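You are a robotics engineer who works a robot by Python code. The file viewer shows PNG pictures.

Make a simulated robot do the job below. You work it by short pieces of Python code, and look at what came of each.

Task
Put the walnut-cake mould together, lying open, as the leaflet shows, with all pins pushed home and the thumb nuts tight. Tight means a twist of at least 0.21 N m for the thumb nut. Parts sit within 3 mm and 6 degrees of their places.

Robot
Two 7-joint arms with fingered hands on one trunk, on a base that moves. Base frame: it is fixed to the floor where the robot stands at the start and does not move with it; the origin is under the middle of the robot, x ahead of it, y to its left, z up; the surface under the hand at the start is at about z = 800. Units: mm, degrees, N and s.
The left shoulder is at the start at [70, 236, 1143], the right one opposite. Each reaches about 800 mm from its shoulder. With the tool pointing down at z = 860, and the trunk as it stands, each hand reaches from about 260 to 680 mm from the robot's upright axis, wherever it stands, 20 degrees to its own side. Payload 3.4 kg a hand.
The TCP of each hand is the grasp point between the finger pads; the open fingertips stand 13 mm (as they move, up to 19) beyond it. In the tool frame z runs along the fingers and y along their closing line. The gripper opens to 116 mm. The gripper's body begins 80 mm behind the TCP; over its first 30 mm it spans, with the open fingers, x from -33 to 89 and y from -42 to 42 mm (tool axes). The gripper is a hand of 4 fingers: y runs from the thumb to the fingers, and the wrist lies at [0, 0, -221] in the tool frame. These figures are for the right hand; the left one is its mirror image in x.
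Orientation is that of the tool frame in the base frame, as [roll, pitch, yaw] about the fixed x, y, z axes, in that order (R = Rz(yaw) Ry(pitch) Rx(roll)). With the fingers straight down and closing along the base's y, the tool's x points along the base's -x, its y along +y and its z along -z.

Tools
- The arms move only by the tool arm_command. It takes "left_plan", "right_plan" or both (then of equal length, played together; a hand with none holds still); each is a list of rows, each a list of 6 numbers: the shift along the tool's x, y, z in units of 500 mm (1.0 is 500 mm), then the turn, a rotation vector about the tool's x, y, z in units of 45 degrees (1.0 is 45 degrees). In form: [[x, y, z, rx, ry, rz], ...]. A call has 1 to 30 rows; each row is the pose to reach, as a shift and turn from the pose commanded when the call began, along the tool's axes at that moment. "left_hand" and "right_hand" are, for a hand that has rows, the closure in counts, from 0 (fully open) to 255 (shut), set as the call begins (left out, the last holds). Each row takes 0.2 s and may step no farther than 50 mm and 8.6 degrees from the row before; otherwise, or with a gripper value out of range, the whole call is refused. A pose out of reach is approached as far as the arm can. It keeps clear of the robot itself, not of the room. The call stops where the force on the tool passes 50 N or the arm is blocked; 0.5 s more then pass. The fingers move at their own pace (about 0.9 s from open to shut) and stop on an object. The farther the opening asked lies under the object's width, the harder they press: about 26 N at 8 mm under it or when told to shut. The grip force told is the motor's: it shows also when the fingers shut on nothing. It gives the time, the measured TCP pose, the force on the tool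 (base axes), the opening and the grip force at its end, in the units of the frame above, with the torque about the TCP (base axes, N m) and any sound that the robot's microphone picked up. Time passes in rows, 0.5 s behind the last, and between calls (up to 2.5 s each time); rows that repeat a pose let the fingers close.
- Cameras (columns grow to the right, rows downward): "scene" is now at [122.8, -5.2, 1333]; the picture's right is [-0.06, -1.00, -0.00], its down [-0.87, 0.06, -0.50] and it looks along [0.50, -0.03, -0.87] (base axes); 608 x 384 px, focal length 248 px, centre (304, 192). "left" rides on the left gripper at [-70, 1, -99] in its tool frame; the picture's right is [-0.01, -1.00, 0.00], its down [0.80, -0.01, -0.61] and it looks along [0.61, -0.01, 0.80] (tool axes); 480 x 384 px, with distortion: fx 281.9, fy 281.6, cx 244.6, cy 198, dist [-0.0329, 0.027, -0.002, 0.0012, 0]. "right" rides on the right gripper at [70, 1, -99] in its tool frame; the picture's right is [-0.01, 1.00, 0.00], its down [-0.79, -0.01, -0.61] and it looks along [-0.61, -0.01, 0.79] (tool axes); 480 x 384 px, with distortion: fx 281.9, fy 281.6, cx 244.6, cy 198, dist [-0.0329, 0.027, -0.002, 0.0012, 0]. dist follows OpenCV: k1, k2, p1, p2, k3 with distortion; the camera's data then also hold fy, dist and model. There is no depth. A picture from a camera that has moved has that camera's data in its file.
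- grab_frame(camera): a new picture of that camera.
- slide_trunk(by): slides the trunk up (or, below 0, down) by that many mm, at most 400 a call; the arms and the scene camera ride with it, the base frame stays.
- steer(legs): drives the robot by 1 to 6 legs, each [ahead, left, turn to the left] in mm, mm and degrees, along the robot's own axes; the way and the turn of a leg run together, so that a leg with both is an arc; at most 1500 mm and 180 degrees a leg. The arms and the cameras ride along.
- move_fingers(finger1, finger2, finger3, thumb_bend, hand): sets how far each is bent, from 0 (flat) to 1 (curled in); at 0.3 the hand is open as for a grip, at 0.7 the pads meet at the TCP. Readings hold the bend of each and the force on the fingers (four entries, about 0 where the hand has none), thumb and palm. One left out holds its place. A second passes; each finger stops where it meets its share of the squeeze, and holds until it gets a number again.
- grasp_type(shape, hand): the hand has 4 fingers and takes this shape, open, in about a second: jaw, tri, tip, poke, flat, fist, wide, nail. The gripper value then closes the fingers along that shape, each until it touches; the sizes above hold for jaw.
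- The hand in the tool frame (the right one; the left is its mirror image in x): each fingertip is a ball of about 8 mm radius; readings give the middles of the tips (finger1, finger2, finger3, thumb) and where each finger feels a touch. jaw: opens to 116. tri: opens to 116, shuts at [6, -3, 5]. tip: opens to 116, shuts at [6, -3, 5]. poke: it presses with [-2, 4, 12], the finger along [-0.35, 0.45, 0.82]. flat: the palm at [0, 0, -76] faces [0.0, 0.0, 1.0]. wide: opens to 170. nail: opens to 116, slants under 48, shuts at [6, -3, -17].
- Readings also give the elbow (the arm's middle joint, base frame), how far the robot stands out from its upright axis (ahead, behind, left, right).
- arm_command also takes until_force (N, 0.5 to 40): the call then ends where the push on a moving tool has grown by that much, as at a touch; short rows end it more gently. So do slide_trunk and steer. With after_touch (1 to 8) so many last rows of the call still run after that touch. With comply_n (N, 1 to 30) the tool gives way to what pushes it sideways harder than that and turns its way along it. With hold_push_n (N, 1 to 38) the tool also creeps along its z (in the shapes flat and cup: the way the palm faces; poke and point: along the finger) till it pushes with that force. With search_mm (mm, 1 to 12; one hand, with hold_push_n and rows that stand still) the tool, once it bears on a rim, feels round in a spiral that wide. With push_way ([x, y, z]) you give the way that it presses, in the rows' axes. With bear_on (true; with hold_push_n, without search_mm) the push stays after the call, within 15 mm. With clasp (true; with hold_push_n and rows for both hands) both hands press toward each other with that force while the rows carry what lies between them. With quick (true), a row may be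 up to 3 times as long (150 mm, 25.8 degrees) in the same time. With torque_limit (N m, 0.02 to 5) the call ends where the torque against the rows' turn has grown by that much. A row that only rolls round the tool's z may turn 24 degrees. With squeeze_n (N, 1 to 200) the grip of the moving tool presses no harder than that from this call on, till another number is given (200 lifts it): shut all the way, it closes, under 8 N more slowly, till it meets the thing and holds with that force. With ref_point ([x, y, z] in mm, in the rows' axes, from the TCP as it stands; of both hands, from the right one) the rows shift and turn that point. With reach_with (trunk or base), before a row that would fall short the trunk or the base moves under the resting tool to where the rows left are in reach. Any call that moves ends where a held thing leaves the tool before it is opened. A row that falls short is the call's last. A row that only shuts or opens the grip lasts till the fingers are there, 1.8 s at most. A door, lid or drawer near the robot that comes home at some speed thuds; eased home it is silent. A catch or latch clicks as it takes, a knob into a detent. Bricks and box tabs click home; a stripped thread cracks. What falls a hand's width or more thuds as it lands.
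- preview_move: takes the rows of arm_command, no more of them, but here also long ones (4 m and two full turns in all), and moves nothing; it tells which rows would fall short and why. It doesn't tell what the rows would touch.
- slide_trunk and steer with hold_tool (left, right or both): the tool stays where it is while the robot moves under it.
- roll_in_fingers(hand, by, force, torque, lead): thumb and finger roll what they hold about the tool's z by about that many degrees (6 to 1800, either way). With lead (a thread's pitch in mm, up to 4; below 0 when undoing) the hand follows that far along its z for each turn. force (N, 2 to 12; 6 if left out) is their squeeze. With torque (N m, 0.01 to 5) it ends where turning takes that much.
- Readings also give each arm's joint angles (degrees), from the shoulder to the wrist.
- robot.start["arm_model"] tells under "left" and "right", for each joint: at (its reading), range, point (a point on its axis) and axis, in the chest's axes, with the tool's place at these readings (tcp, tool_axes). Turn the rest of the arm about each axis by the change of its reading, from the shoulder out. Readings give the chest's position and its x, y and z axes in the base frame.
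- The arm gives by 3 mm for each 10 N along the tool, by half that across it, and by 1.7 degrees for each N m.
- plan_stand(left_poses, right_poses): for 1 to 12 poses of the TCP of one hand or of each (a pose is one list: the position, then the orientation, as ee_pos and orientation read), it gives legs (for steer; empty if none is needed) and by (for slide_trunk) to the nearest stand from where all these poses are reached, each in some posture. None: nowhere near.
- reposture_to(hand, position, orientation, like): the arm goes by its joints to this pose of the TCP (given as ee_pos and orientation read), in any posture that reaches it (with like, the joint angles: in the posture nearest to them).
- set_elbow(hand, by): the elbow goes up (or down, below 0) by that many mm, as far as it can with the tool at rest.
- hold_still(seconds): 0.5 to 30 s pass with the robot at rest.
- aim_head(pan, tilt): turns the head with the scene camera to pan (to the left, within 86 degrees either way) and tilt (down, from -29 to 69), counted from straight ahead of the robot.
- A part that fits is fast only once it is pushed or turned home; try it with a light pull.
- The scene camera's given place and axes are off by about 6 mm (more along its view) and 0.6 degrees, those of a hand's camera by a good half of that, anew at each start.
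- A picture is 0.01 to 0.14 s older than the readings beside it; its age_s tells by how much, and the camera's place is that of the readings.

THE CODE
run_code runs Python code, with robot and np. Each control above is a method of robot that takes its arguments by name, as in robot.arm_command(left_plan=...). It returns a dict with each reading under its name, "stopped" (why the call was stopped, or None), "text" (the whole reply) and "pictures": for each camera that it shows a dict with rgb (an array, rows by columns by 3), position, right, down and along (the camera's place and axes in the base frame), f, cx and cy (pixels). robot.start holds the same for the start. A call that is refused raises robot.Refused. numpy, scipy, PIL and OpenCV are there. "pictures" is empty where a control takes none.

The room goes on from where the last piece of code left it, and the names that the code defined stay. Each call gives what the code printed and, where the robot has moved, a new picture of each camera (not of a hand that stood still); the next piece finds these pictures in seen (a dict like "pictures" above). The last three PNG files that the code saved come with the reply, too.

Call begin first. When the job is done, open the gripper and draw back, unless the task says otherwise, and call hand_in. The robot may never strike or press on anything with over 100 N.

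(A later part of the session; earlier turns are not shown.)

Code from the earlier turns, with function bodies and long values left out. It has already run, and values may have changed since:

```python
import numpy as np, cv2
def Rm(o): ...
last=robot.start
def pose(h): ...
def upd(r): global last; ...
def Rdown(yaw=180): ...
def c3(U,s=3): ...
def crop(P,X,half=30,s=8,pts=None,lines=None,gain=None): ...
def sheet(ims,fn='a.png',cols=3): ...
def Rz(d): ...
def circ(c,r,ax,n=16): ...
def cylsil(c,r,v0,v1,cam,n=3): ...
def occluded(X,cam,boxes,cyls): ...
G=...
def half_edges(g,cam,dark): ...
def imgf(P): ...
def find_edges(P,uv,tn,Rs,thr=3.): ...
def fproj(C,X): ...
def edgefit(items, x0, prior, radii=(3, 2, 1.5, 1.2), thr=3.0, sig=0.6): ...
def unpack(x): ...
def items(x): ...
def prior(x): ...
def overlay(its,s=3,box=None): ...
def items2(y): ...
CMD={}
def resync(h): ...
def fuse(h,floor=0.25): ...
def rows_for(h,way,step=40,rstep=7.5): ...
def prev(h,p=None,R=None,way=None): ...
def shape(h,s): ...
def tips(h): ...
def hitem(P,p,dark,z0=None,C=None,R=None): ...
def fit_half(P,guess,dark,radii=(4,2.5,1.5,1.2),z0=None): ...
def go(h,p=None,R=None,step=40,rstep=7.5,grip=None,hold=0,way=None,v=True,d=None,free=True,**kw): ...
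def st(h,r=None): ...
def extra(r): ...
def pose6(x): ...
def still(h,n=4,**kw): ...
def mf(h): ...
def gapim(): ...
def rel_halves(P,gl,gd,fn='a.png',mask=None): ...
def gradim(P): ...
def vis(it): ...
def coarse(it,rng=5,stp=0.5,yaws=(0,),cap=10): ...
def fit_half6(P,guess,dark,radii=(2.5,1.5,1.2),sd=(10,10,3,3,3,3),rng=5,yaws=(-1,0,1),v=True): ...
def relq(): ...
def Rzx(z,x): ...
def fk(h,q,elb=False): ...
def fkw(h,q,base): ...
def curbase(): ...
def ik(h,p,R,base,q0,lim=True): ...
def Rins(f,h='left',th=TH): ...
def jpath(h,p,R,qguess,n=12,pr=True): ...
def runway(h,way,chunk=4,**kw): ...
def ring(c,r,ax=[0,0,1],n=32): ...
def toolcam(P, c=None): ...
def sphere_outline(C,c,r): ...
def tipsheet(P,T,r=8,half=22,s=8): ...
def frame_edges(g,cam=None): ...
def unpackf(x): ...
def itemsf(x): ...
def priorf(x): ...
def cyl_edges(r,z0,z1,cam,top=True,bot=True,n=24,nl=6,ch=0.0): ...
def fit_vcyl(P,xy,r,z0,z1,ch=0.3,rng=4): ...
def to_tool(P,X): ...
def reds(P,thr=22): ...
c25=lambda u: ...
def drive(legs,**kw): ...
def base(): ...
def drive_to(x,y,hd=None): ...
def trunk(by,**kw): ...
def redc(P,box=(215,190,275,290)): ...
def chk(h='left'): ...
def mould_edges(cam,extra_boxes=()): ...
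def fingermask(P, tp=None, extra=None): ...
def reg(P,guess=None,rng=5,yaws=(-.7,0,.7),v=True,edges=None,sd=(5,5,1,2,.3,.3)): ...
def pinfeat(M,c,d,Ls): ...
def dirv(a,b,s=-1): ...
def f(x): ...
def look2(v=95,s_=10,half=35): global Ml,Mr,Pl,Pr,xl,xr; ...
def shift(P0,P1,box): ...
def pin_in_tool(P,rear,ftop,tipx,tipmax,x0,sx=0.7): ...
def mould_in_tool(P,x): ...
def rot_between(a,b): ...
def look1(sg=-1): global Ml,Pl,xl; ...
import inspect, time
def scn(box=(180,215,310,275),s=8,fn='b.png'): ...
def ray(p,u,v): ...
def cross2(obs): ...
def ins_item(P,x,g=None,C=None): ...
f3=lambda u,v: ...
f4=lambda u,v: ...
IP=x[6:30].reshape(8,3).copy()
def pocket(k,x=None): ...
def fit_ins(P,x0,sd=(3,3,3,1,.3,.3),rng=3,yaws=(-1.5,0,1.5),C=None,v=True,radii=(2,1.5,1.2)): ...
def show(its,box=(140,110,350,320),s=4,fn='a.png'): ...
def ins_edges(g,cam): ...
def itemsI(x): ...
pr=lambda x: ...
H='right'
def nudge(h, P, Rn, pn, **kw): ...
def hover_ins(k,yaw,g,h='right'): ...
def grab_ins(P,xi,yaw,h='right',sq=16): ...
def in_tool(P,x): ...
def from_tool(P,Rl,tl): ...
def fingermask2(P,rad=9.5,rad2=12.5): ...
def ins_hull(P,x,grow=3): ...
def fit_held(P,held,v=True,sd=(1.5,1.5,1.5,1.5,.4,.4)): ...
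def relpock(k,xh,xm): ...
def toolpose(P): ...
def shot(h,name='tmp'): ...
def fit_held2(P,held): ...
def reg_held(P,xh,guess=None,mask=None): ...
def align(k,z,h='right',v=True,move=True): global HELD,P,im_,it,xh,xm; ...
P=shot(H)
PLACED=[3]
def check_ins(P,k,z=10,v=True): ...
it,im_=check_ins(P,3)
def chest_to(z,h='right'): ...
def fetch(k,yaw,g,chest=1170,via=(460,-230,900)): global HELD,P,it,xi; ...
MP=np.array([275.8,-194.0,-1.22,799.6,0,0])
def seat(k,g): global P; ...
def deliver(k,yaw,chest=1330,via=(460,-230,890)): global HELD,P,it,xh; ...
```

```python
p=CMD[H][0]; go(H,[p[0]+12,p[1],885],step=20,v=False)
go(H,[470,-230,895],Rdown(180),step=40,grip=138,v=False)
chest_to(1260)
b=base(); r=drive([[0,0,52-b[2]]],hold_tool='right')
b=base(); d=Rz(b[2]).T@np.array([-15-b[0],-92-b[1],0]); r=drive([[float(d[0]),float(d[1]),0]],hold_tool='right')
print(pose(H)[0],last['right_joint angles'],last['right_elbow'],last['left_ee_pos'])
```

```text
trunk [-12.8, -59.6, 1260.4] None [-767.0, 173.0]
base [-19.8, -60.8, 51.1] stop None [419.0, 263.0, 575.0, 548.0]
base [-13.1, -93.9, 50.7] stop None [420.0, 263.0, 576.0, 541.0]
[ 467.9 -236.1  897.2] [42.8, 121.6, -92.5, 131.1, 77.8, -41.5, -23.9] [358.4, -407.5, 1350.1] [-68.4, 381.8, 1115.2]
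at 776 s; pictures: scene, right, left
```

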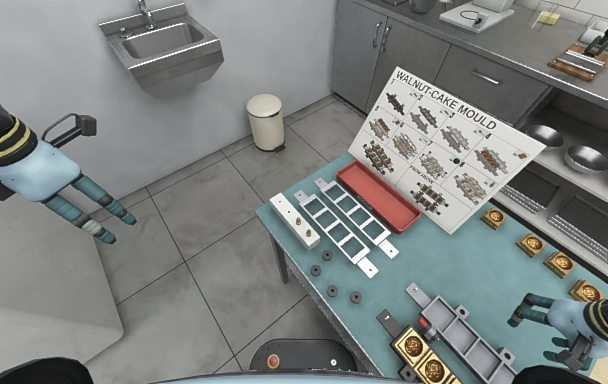

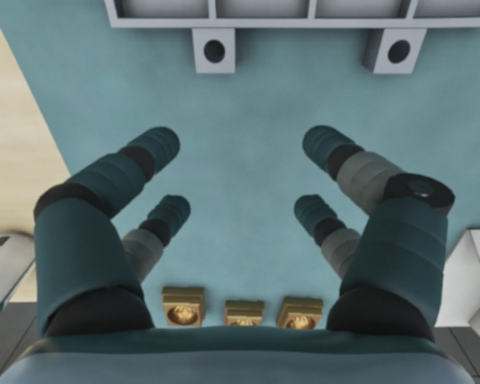

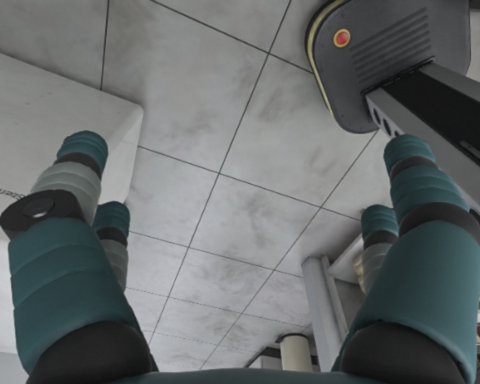

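```python
upd(robot.aim_head(pan=-55,tilt=55))
IP[4:,0]-=1.5
ok=fetch(4,180,130,chest=1200,via=(520,-260,900))
print(last['right_joint angles'],last['right_elbow'])
```

```text
trunk [-10.3, -91.2, 1201.5] None [-707.0, 233.0]
ins [ 707.98 -312.94   -3.82  799.9    -0.04   -0.05] [158] 0.09
r t 785.9 pos [ 708.3 -313.6  821.5] ori [-179.9    0.1  176.5] F [0.6, 1.1, -0.2] M [0.02, -0.03, 0.03] gap 56.8 ff 0.1
r t 787.9 pos [ 708.2 -313.5  822. ] ori [-179.8    0.1  176.4] F [0.0, -0.4, 2.1] M [0.05, -0.01, -0.01] gap 38.6 ff 12.1
  >> right_touch: [[19.6, 22.9, 5.7], [-18.9, 22.9, 6.0], [-19.4, -21.5, 4.3], [18.6, -20.9, 5.0]]
[9.9, 9.7, 9.4, 0.0, 10.1, 0.1] [[19.1, 28.4, 3.7], [-19.4, 28.2, 4.3], [-18.6, -25.9, 4.4], [17.9, -26.1, 4.1]]
held [ 708.09 -313.05   -3.88  799.11   -0.02    0.05] [93] 0.1 in tool [-0.23  0.62 22.16]
[-0.25  0.25 -0.86]
held [ 709.2  -313.65   -3.81  839.32   -0.17    0.18] [89] 0.1 in tool [-0.23  0.5  22.31]
[46.1, 96.2, -77.7, 64.1, 108.9, -64.1, -71.5] [432.7, -359.2, 1207.6]
at 790 s; pictures: scene, right, left, a.png
```

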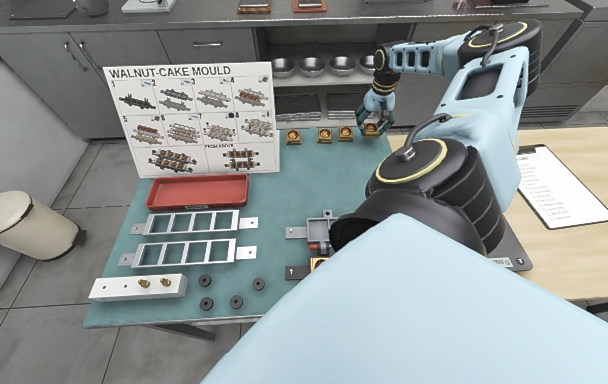

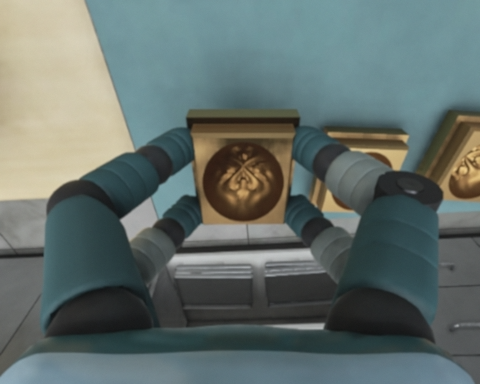

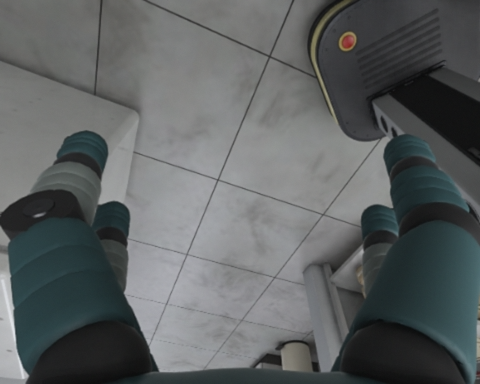

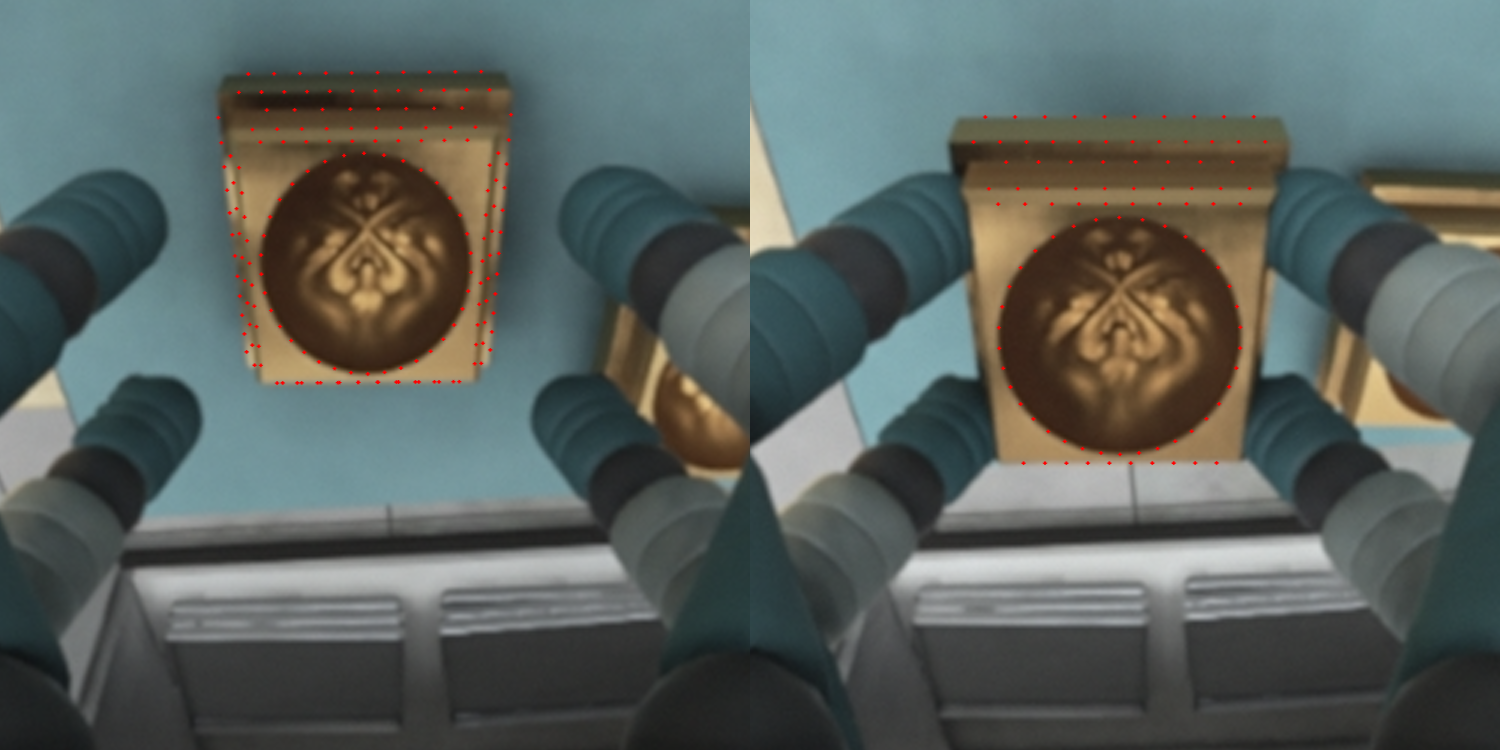

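```python
def light_edges(cam):
    E,b,c=mould_edges(cam); n=len(half_edges(G,cam,True)[0]); return E[n:],b,c
def dark_edges(cam):
    E,b,c=mould_edges(cam); n=len(half_edges(G,cam,True)[0]); return E[:n],b,c
EDG=light_edges
def reg_held(P,xh,guess=None,mask=None):
    Q=dict(P); Q['mask']=P['mask']|ins_hull(P,xh)
    for k in PLACED: Q['mask']=Q['mask']|ins_hull(P,[*pocket(k)[:2],MP[2],810,0,0],2)
    return reg(Q,guess,rng=3,yaws=(0,),edges=EDG)
_src=inspect.getsource(check_ins).replace("reg(Q,rng=3,yaws=(0,),v=v)","reg(Q,rng=3,yaws=(0,),v=v,edges=EDG)"); exec(_src)
d,dy=deliver(7,180,chest=1320,via=(500,-260,890))
print(last['right_joint angles'])
```

```text
trunk [-10.6, -91.7, 1321.8] None [-828.0, 112.0]
held [ 378.93 -278.38   -1.4   833.09    0.22    0.1 ] [92] 0.14 in tool [-0.3   0.4  22.32]
reg [ 276.42 -194.72   -1.15  798.45   -0.09    0.06] [103] 0.17
   rel [ 0.02 -0.9  34.59] -0.24 tool [-0.34  0.39 22.36] tilt [ 0.3  -0.01]
reg [ 275.41 -194.65   -1.15  799.44   -0.05    0.09] [85] 0.09
   rel [-0.39  0.43 23.09] -0.24 tool [-0.5   0.38 22.53] tilt [ 0.28 -0.18]
[46.0, 106.3, -123.9, 125.7, 29.1, -27.0, 16.4]
at 799 s; pictures: scene, right, left, a.png
```

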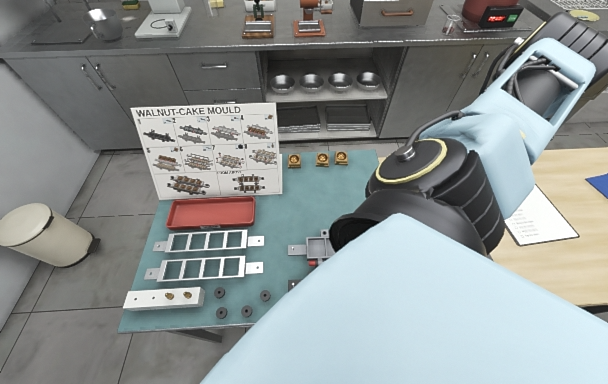

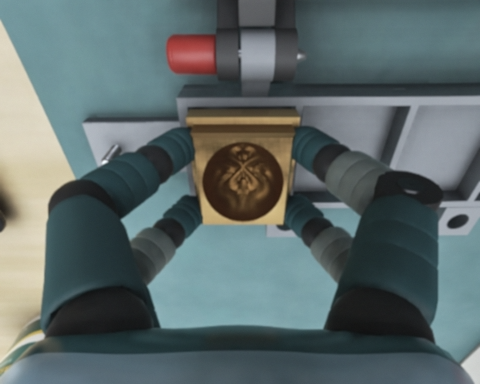

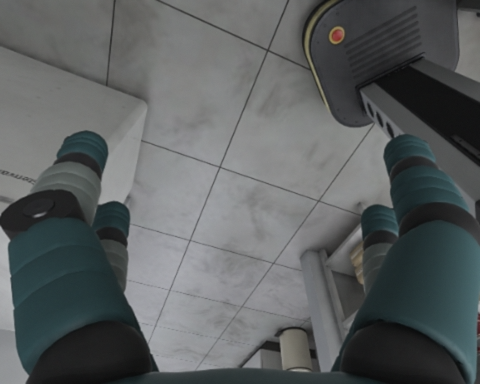

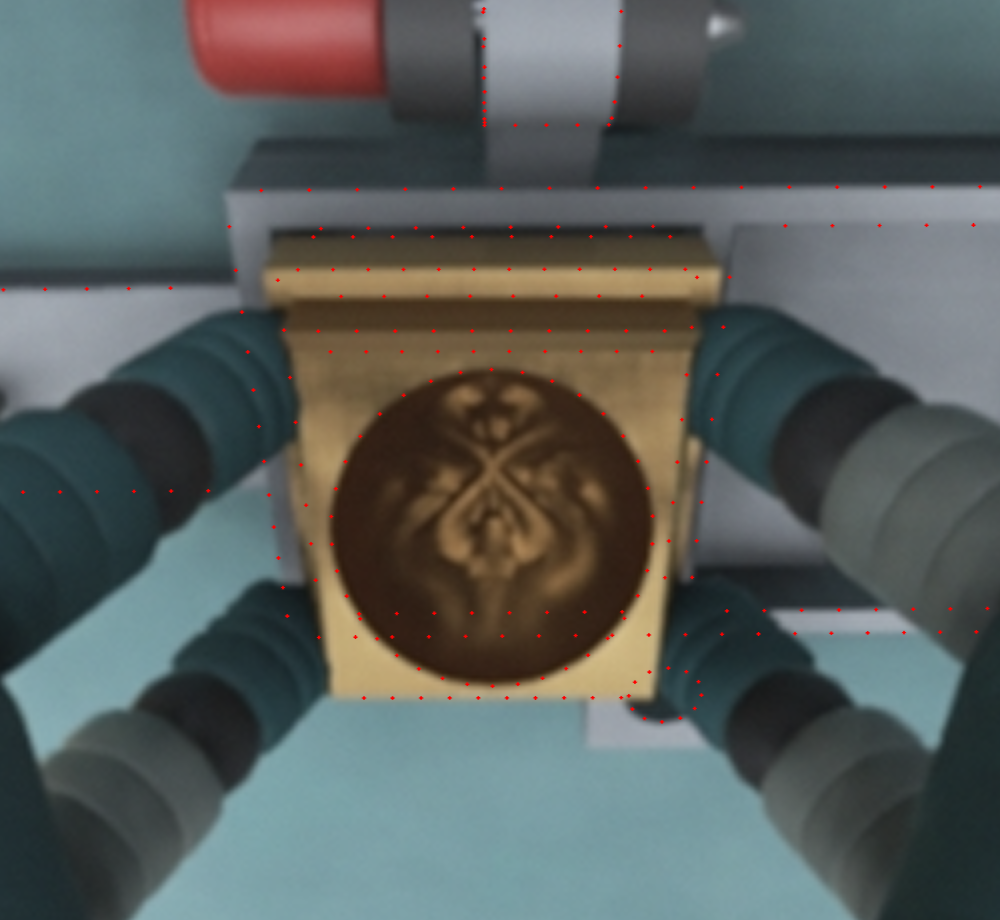

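```python
def seat(k,g,d=None):
    global P
    c=np.zeros(3) if d is None else Rz(MP[2])@np.array([-d[0],-d[1],0])*0.8
    p0=CMD[H][0].copy()
    r=go(H,way=[(p0+c+[0,0,-1],None),(p0+c+[0,0,-13],None)],step=1.0,until_force=4,free=False,v=False)
    d,dy=align(k,22.0,move=False)
    if d[2]>16.5: show([it,im_],(120,50,370,280),4); print('!! not in'); return False
    r=go(H,d=[0,0,0.5],grip=g,hold=3,free=False,v=False)
    r=go(H,d=[0,0,28],step=8,hold=1,v=False)
    PLACED.append(k); P=shot(H); a,b=check_ins(P,k); show([a,b],(120,30,370,260),4); return True
seat(7,138,d)
```

```text
r t 801.6 pos [ 378.5 -278.4  835.4] ori [179.8   0.1 179. ] F [1.3, 1.0, -2.2] M [0.01, -0.01, 0.03] gap 37.9 ff 16.1
  >> right_touch: [[18.6, 22.0, 4.5], [-18.9, 22.1, 4.9], [-19.5, -21.7, 5.5], [18.0, -20.8, 5.0]]
  >> stopped in row 13 (right hand): force reached
reg [ 275.14 -193.77   -1.14  799.94   -0.04   -0.02] [85] 0.13
   rel [ 0.14 -0.46 14.13] -0.12 tool [-0.41  0.43 22.49] tilt [ 0.3  -0.02]
reg [ 275.63 -194.8    -1.12  798.77   -0.01    0.14] [129] 0.14
pocket 7 rel [ 0.22  0.14 10.15] -0.15 tilt [-0.01 -0.65] [116] 0.08
at 805 s; pictures: scene, right, a.png
```

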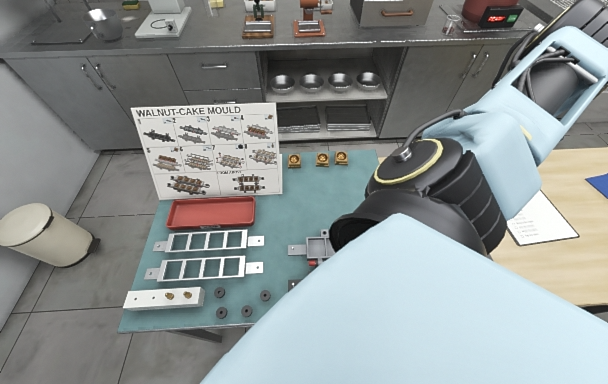

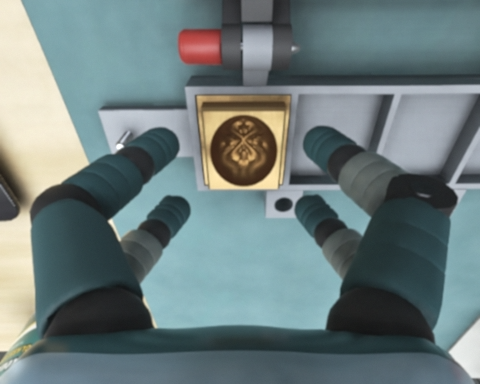

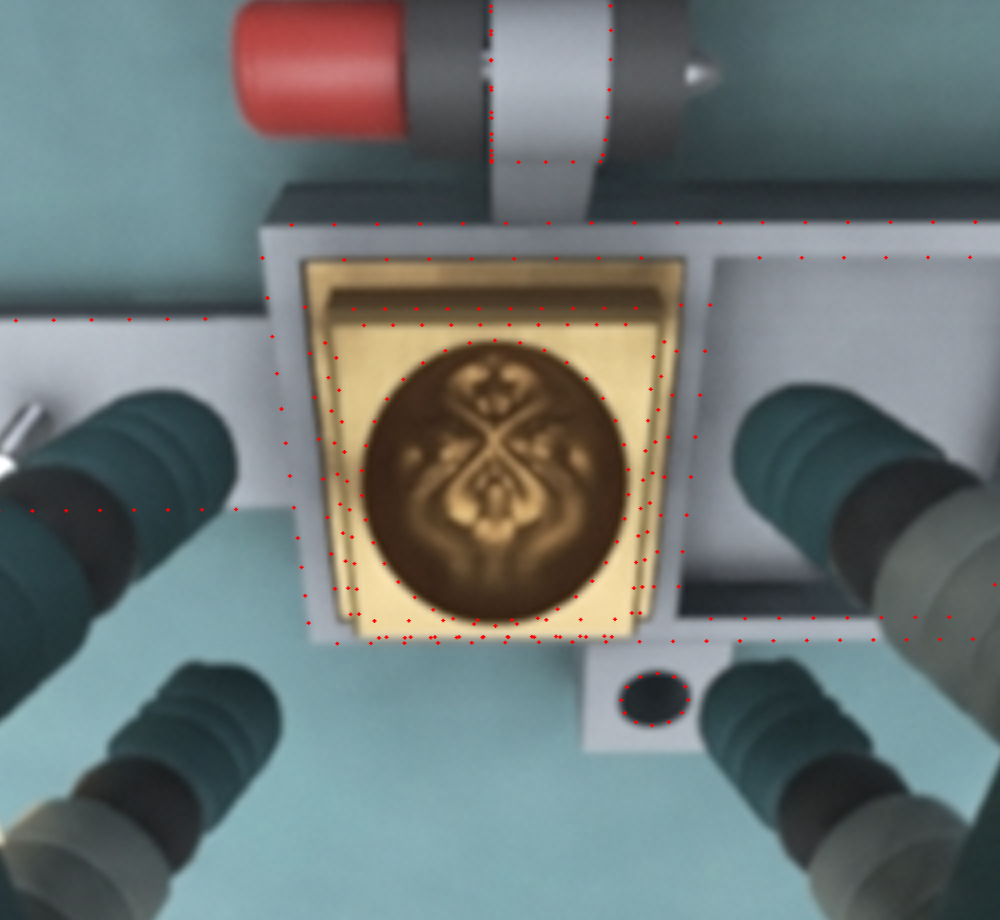

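```python
ok=fetch(5,180,135,chest=1190,via=(520,-250,900))
if ok:
    import shutil; shutil.copy('a.png','b.png')
    d,dy=deliver(4,180,chest=1320,via=(500,-200,890))
    print(last['right_joint angles'])
    if np.abs(d[:2]).max()<0.8: seat(4,138,d)
```

```text
trunk [-10.1, -90.8, 1192.5] None [-698.0, 242.0]
ins [ 739.11 -242.56   -5.99  799.9     0.01   -0.03] [158] 0.11
r t 815.3 pos [ 740.3 -242.5  820.2] ori [-179.7    0.   173.9] F [0.3, 0.1, -0.2] M [0.01, 0.02, 0.02] gap 54.1 ff 0.0
r t 816.9 pos [ 740.4 -240.8  821.2] ori [-179.7    0.   173.9] F [-0.3, 1.0, 2.6] M [0.03, -0.05, 0.01] gap 40.3 ff 8.6
  >> right_touch: [[19.8, 23.0, 6.2], [-19.4, 22.7, 6.6], [-19.6, -22.7, 6.4], [18.2, -22.5, 4.6]]
[4.6, 5.1, 4.7, 0.1, 4.9, 0.1] [[19.3, 27.6, 3.6], [-19.7, 27.8, 4.2], [-19.1, -26.0, 3.8], [17.3, -27.4, 4.0]]
held [ 739.01 -241.33   -5.96  800.41   -0.     -0.08] [92] 0.1 in tool [ 0.9   0.04 22.03]
[ 0.06  0.1  -0.73]
held [ 739.92 -242.31   -5.86  838.1    -0.21    0.3 ] [93] 0.17 in tool [ 0.86  0.29 22.21]
trunk [-9.5, -90.2, 1317.9] None [-825.0, 115.0]
held [ 382.83 -116.67   -1.09  832.88   -0.03    0.1 ] [96] 0.1 in tool [ 0.75  0.35 22.23]
reg [ 276.39 -195.51   -1.18  799.     -0.04    0.02] [104] 0.15
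   rel [ 0.62 -0.27 34.01] 0.07 tool [ 0.77  0.34 22.21] tilt [-0.03  0.08]
reg [ 275.87 -193.96   -1.08  798.62   -0.09    0.11] [89] 0.18
   rel [-0.82  0.64 23.73] 0.07 tool [ 0.62  0.33 22.38] tilt [-0.07 -0.15]
reg [ 275.87 -193.95   -1.08  798.63   -0.09    0.11] [88] 0.18
   rel [-0.76  0.64 23.66] 0.05 tool [ 0.56  0.33 22.44] tilt [-0.08 -0.23]
reg [ 276.38 -195.28   -1.18  799.13   -0.01    0.07] [98] 0.16
   rel [-0.03  0.03 23.33] 0.06 tool [ 0.64  0.33 22.36] tilt [-0.03 -0.06]
[26.5, 84.4, -84.0, 127.3, 42.8, -52.1, 21.6]
r t 831.8 pos [ 382.7 -114.8  835.6] ori [-179.9    0.1  178.8] F [0.1, 1.0, -0.7] M [-0.02, 0.02, -0.05] gap 39.1 ff 16.3
  >> right_touch: [[19.3, 22.3, 4.0], [-19.0, 22.0, 4.7], [-19.2, -21.3, 5.0], [16.6, -20.9, 3.9]]
  >> stopped in row 14 (right hand): force reached
reg [ 276.21 -195.96   -1.1   800.26   -0.06    0.1 ] [88] 0.13
   rel [ 0.39 -0.45 14.12] -0.09 tool [ 0.84  0.38 22.23] tilt [-0.02  0.01]
reg [ 277.27 -195.37   -1.13  799.09   -0.09    0.08] [116] 0.16
pocket 4 rel [ 0.37 -0.33 10.39] -0.04 tilt [ 0.49 -0.53] [114] 0.1
at 835 s; pictures: scene, right, left, b.png, a.png
```

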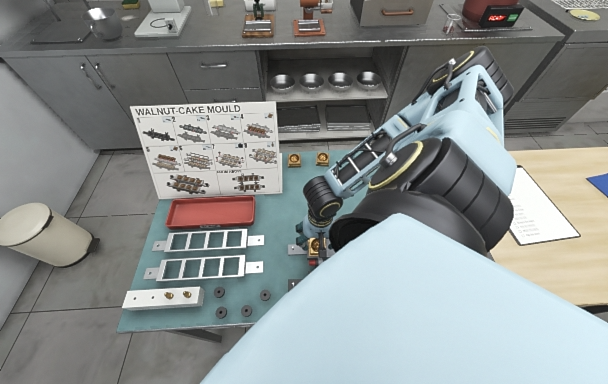

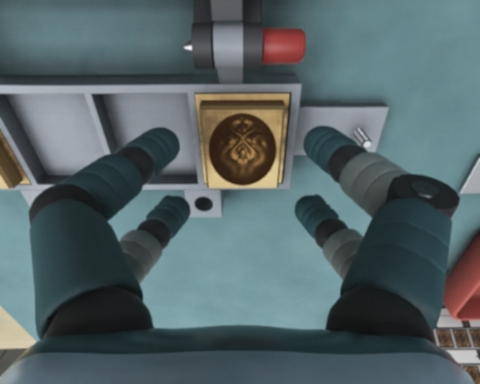

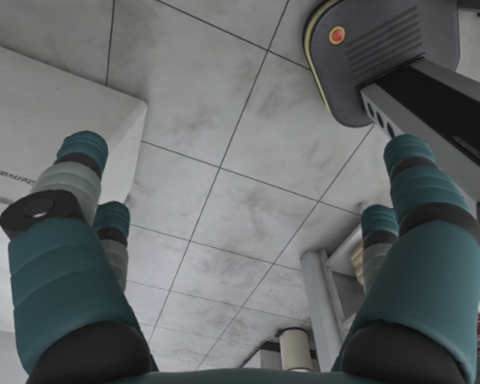

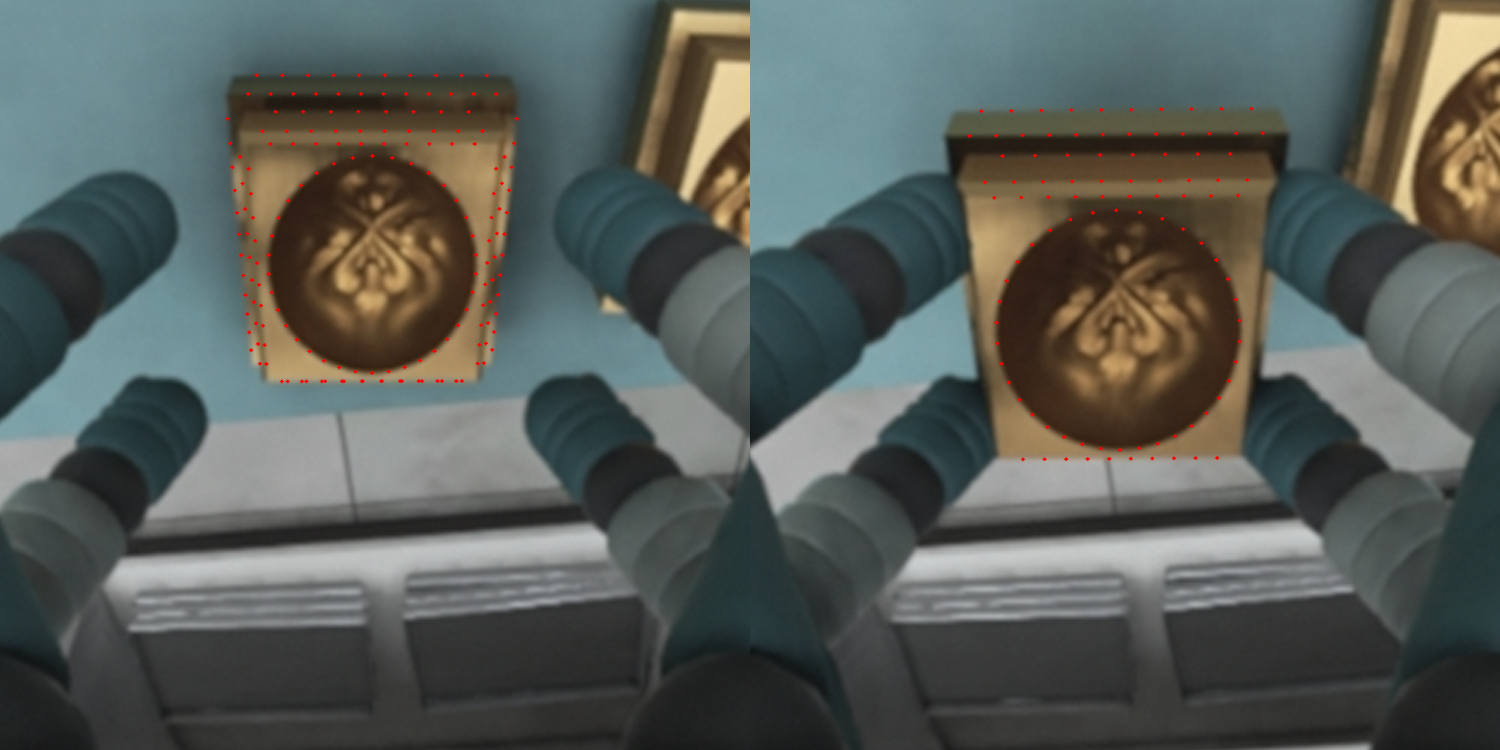

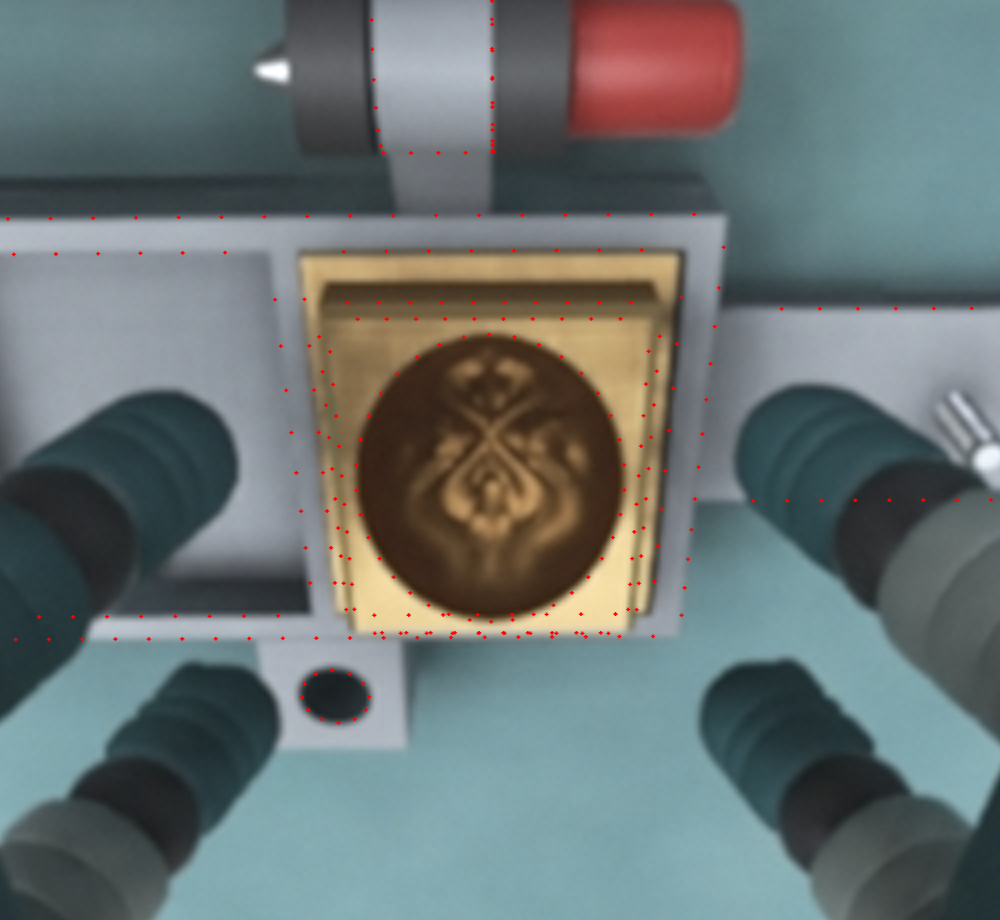

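```python
MP[:3]=[276.0,-194.7,-1.15]
ok=fetch(6,270,115,chest=1190,via=(520,-220,900))
print(last['right_joint angles'])
if ok:
    shutil.copy('a.png','b.png')
    d,dy=deliver(5,270,chest=1320,via=(500,-200,890))
    print(last['right_joint angles'])
    if np.abs(d[:2]).max()<0.8: seat(5,118,d)
```

```text
trunk [-9.8, -89.8, 1189.2] None [-696.0, 244.0]
ins [ 734.44 -168.5    -8.43  799.96    0.2    -0.01] [165] 0.16
r t 846.4 pos [ 734.4 -167.1  820.1] ori [-179.8    0.   -98.5] F [-0.4, 0.5, -0.3] M [-0.01, 0.0, 0.04] gap 62.0 ff 0.0
r t 847.9 pos [ 735.2 -165.5  821.2] ori [-179.8    0.   -98.5] F [0.7, 0.2, 3.4] M [-0.04, 0.02, 0.03] gap 48.1 ff 5.2
  >> right_touch: [[19.1, 27.1, 9.0], [-19.3, 26.8, 8.3], [-18.7, -27.1, 7.8], [18.1, -27.1, 7.1]]
[3.6, 3.1, 3.2, 0.0, 3.7, 0.0] [[19.1, 31.0, 4.4], [-19.5, 31.8, 4.3], [-18.5, -31.9, 4.1], [18.2, -30.3, 3.8]]
held [ 733.51 -167.86   -8.35  799.88    0.06   -0.03] [93] 0.1 in tool [ 1.93 -0.22 21.69]
[-0.07  0.07 -1.21]
held [ 734.75 -169.47   -8.24  837.72    0.     -0.18] [95] 0.13 in tool [ 1.85  0.03 22.16]
[36.7, 75.7, -41.5, 60.3, 82.0, -80.7, -140.7]
trunk [-10.4, -90.7, 1320.7] None [-827.0, 113.0]
held [ 381.85 -171.7    -0.8   834.73   -0.05   -0.11] [92] 0.08 in tool [ 1.95 -0.33 22.15]
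reg [ 277.05 -195.21   -1.07  800.24    0.04   -0.05] [72] 0.15
   rel [ 0.24 -1.75 34.37] 0.23 tool [ 1.93 -0.35 22.17] tilt [-0.07 -0.13]
reg [ 274.73 -193.8    -1.16  799.59    0.04    0.15] [71] 0.2
   rel [ 0.14 -0.17 24.09] 0.17 tool [ 1.86 -0.35 22.33] tilt [-0.1  -0.27]
[12.5, 91.9, -77.7, 129.0, 37.4, -43.5, -66.5]
r t 862.6 pos [ 379.3 -167.2  835.8] ori [-179.9    0.   -91.2] F [0.3, 1.9, -1.1] M [-0.01, -0.01, -0.04] gap 45.0 ff 16.6
  >> right_touch: [[19.5, 25.1, 3.9], [-19.0, 24.6, 4.1], [-18.8, -24.8, 4.1], [17.2, -24.9, 4.8]]
  >> stopped in row 14 (right hand): force reached
reg [ 274.41 -193.01   -1.12  799.42    0.11    0.14] [65] 0.16
   rel [-0.3  -0.61 14.43] 0.16 tool [ 2.07 -0.42 21.9 ] tilt [-0.1  -0.35]
reg [ 276.38 -193.22   -1.19  800.25   -0.02   -0.03] [94] 0.14
pocket 5 rel [-0.4  -0.12 10.01] -0.01 tilt [ 0.6  -0.06] [109] 0.15
at 865 s; pictures: scene, right, b.png, a.png
```

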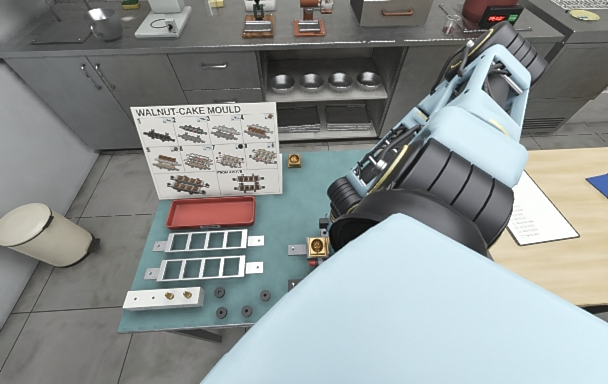

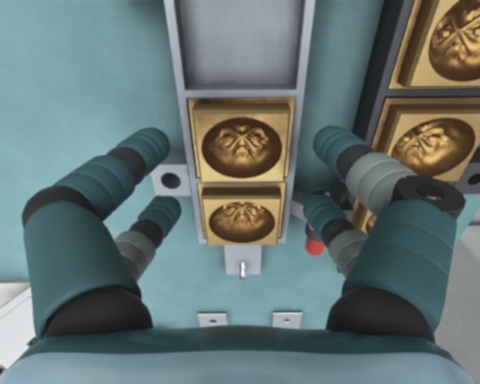

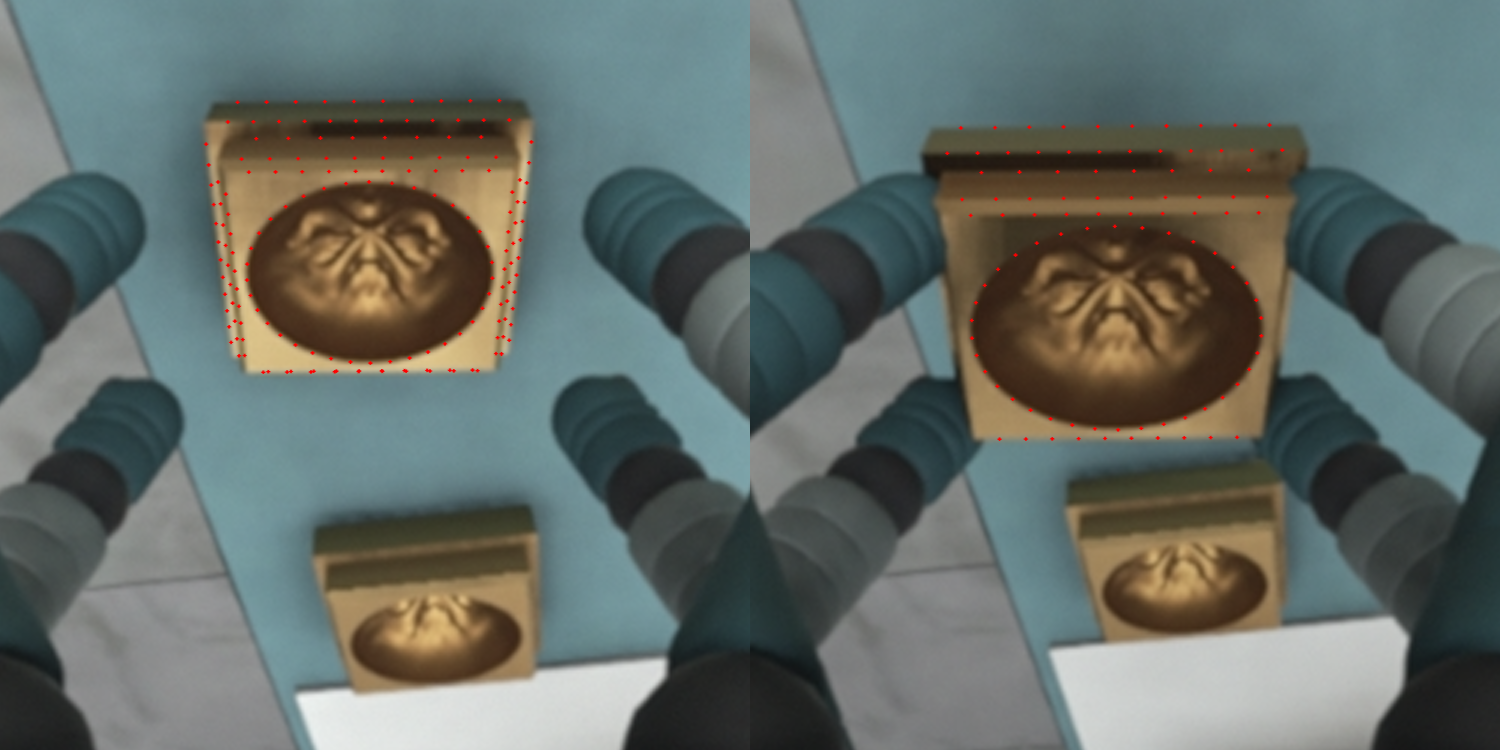

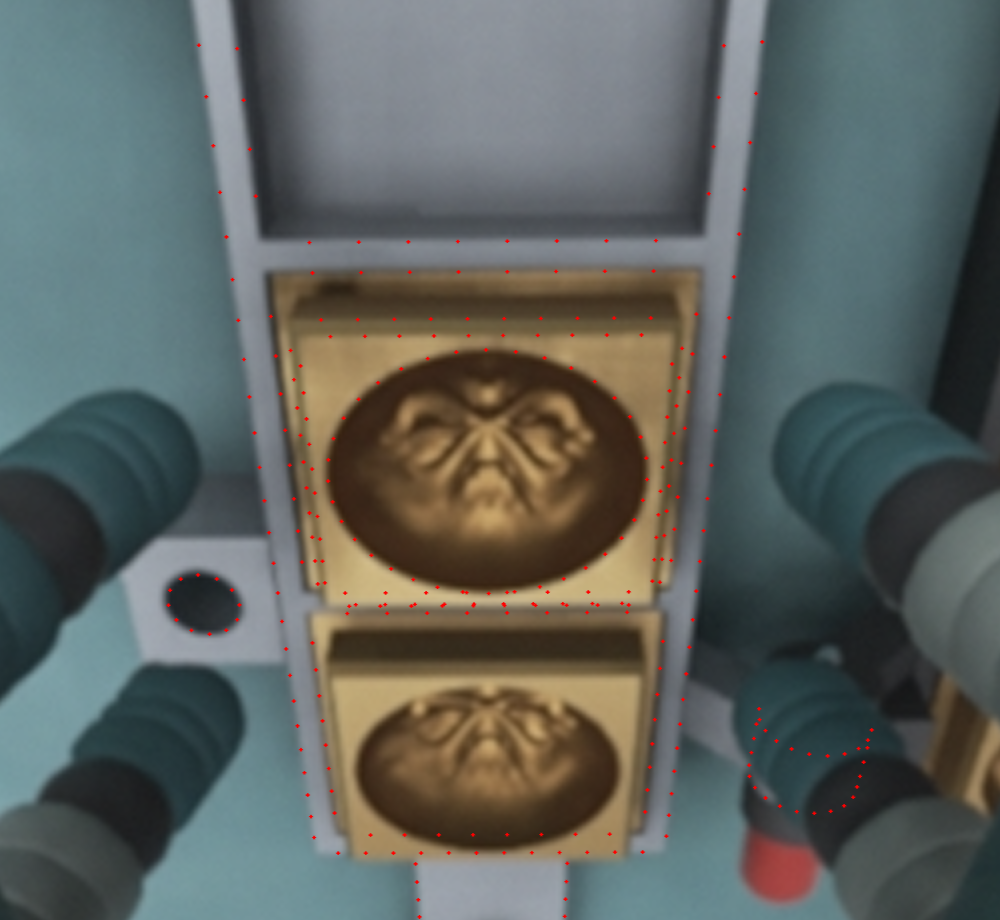

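```python
p=CMD[H][0]; go(H,[p[0]+12,p[1],885],step=20,v=False)
go(H,[520,-200,900],Rdown(270),step=40,grip=112,v=False); chest_to(1180)
R7=Rm([180,30,269.0]); NT=np.array([19,0,4.5])
go(H,[700,-170,880],R7,step=40,v=False)
tg=np.array([734,-72,816.3])
go(H,tg-R7@NT+[0,-25,30],R7,step=25,hold=1)
print(last['right_joint angles'],last['right_elbow'])
P=shot(H); xi,it=fit_ins(P,[*IP[7],800,0,0],sd=(3,3,3,.7,.25,.25),rng=4,yaws=(-3,-1.5,0,1.5,3)); show([it],(60,30,430,320),3);
```

```text
trunk [-10.5, -91.8, 1180.8] None [-688.0, 252.0]
r t 874.9 pos [734.4 -82.7 859.4] ori [179.9  29.8 -91.1] F [0.3, 0.0, -0.1] M [0.05, -0.01, 0.0] gap 63.7 ff 0.1
[51.6, 80.0, -69.6, 59.0, 124.0, -59.9, -163.5] [461.9, -304.7, 1147.1]
ins [733.88 -59.03  -0.53 800.91   0.03   0.02] [134] 0.17
at 875 s; pictures: scene, right, left, a.png
```

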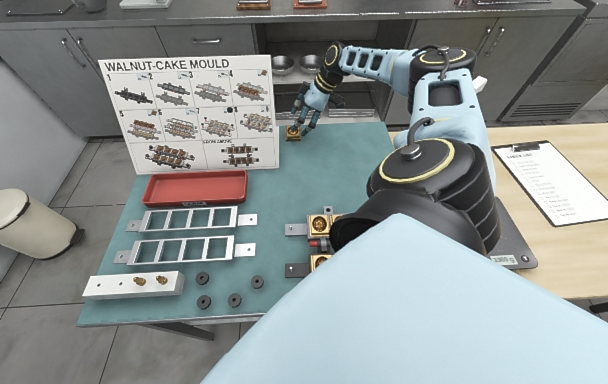

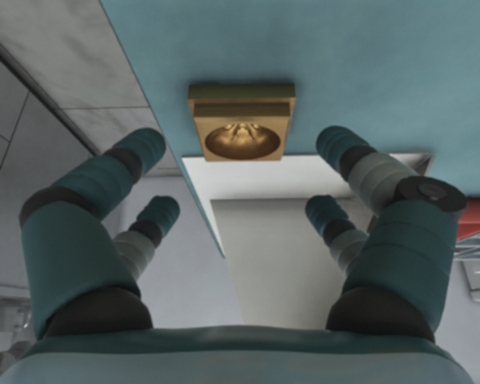

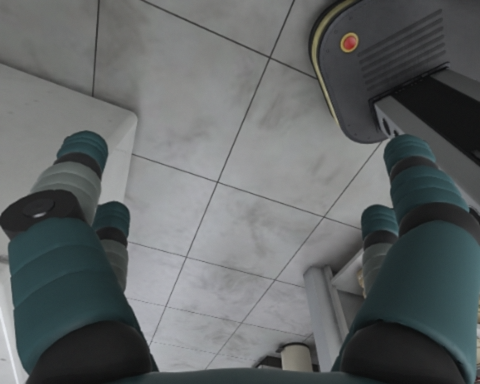

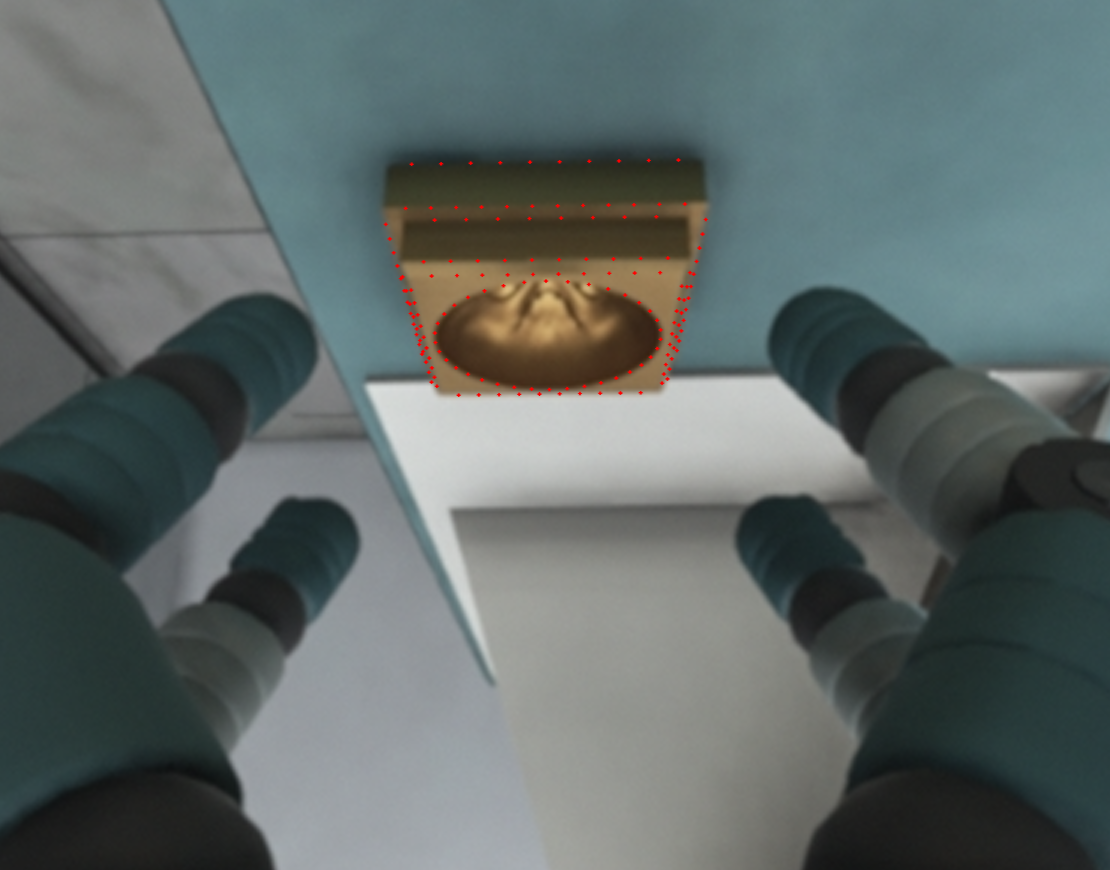

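```python
r=go(H,d=[0,18,-26],step=6,until_force=4,v=False)
r=go(H,d=[0,6,-4],step=3,until_force=4,hold=1)
r=go(H,d=[0,0,0],grip=255,squeeze_n=7,hold=8,free=False)
print(r['right_finger forces'],tips(H).tolist())
P=shot(H); a=crop(P,[244,180],110,3)
if not r.get('stopped') and r['right_finger forces'][0]>2:
    r=go(H,d=[-35,-85,0.5],step=7,until_force=6,hold=1)
P=shot(H); sheet([a,crop(P,[244,180],110,3)],cols=2)
```

```text
r t 877.8 pos [734.5 -58.3 829.1] ori [179.9  29.8 -91.1] F [0.3, 0.1, 0.2] M [-0.01, -0.01, -0.01] gap 63.7 ff 0.1
r t 880.6 pos [734.4 -58.  829.4] ori [179.9  29.8 -91.1] F [0.0, -0.4, 1.7] M [-0.02, -0.01, -0.02] gap 32.1 ff 3.4
  >> right_touch: [[20.8, 27.8, 7.9], -, -, [21.1, -28.7, 8.2]]
[2.5, 0.0, 0.1, 0.0, 2.6, 0.1] [[18.5, 32.5, 4.0], [-19.4, 6.0, 4.3], [-18.8, -5.9, 3.8], [18.4, -32.3, 3.5]]
r t 885.8 pos [ 699.1 -143.3  830. ] ori [179.9  30.  -91.3] F [0.5, 2.6, 2.7] M [0.0, 0.05, -0.03] gap 29.4 ff 7.3
  >> right_touch: [[19.4, 25.8, 6.7], -, -, [18.2, -25.0, 4.8]]
at 886 s; pictures: scene, right, a.png
```

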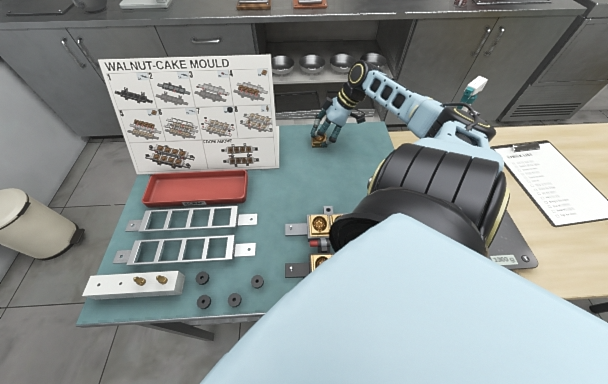

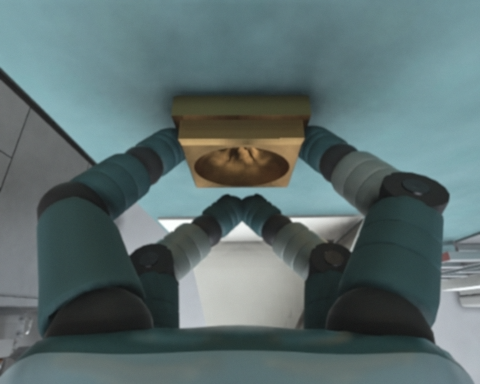

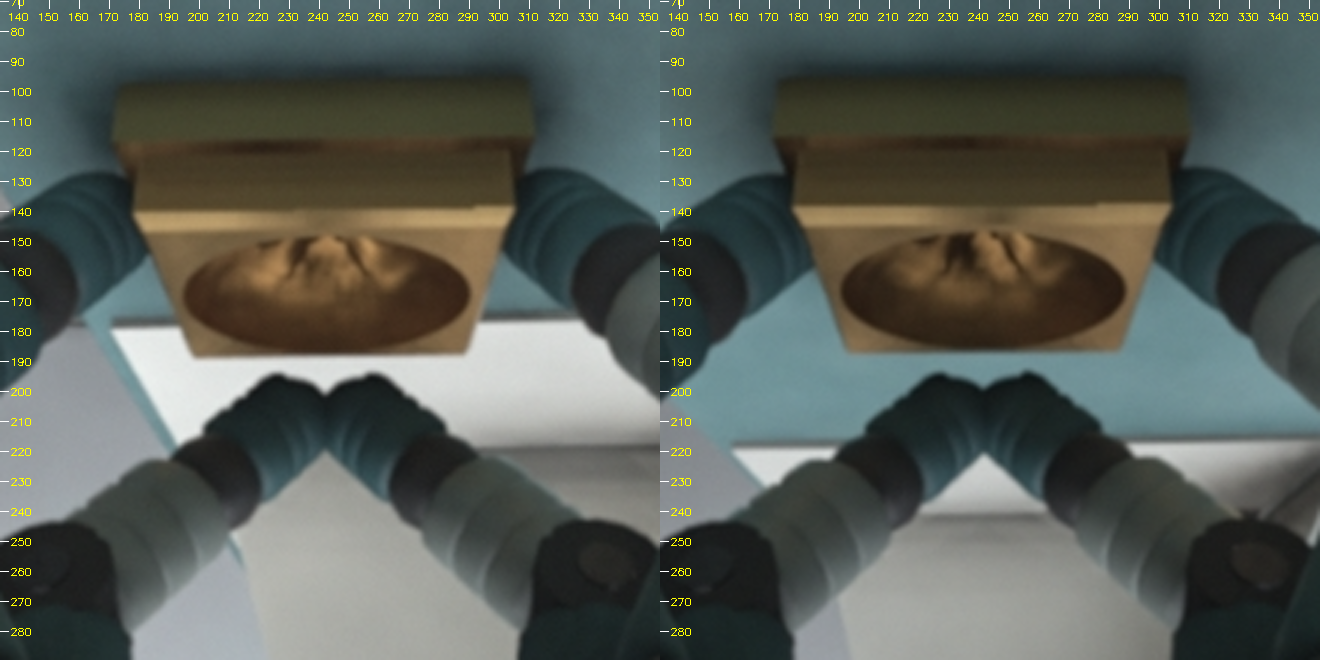

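```python
r=go(H,d=[0,0,0.5],grip=112,hold=5,free=False,squeeze_n=16,v=False)
r=go(H,d=[0,-15,35],step=10,hold=1,v=False)
P=shot(H); xi,it=fit_ins(P,[699,-146,-0.6,800,0,0],sd=(3,3,3,.4,.25,.25),rng=4,yaws=(-3,-1.5,0,1.5,3)); IP[7]=xi[:3]
go(H,d=[0,-10,30],step=20,v=False)
ok=fetch(7,270,115,chest=1190,via=(680,-170,900))
print(last['right_joint angles'])
```

```text
ins [ 699.75 -142.6    -1.37  800.17    0.03   -0.07] [144] 0.18
ins [ 698.76 -143.85   -1.49  799.71    0.12   -0.  ] [164] 0.14
r t 895.3 pos [ 697.9 -143.6  822.7] ori [180.    0.4 -91.6] F [-0.8, 0.0, 0.2] M [-0.01, 0.0, 0.01] gap 63.5 ff 0.0
r t 897.1 pos [ 698.  -143.7  823. ] ori [180.    0.4 -91.6] F [1.8, 0.4, 1.3] M [0.03, 0.01, 0.02] gap 46.3 ff 11.1
  >> right_touch: [[18.6, 24.9, 4.7], [-19.1, 24.7, 6.8], [-18.6, -26.2, 4.6], [18.4, -26.1, 5.6]]
[7.2, 7.5, 7.5, 0.1, 8.4, 0.1] [[18.8, 30.6, 4.6], [-19.2, 30.0, 4.7], [-19.1, -30.8, 3.9], [18.1, -30.6, 5.2]]
held [ 698.63 -144.92   -1.53  800.44    0.19   -0.01] [96] 0.14 in tool [ 0.11 -0.44 22.3 ]
[-0.09 -0.14 -0.62]
held [ 697.77 -144.7    -1.55  839.4     0.1    -0.06] [91] 0.17 in tool [ 0.06 -0.21 22.37]
[-45.8, 103.8, 14.8, 75.4, 109.5, -62.2, -139.7]
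at 899 s; pictures: scene, right, a.png
```

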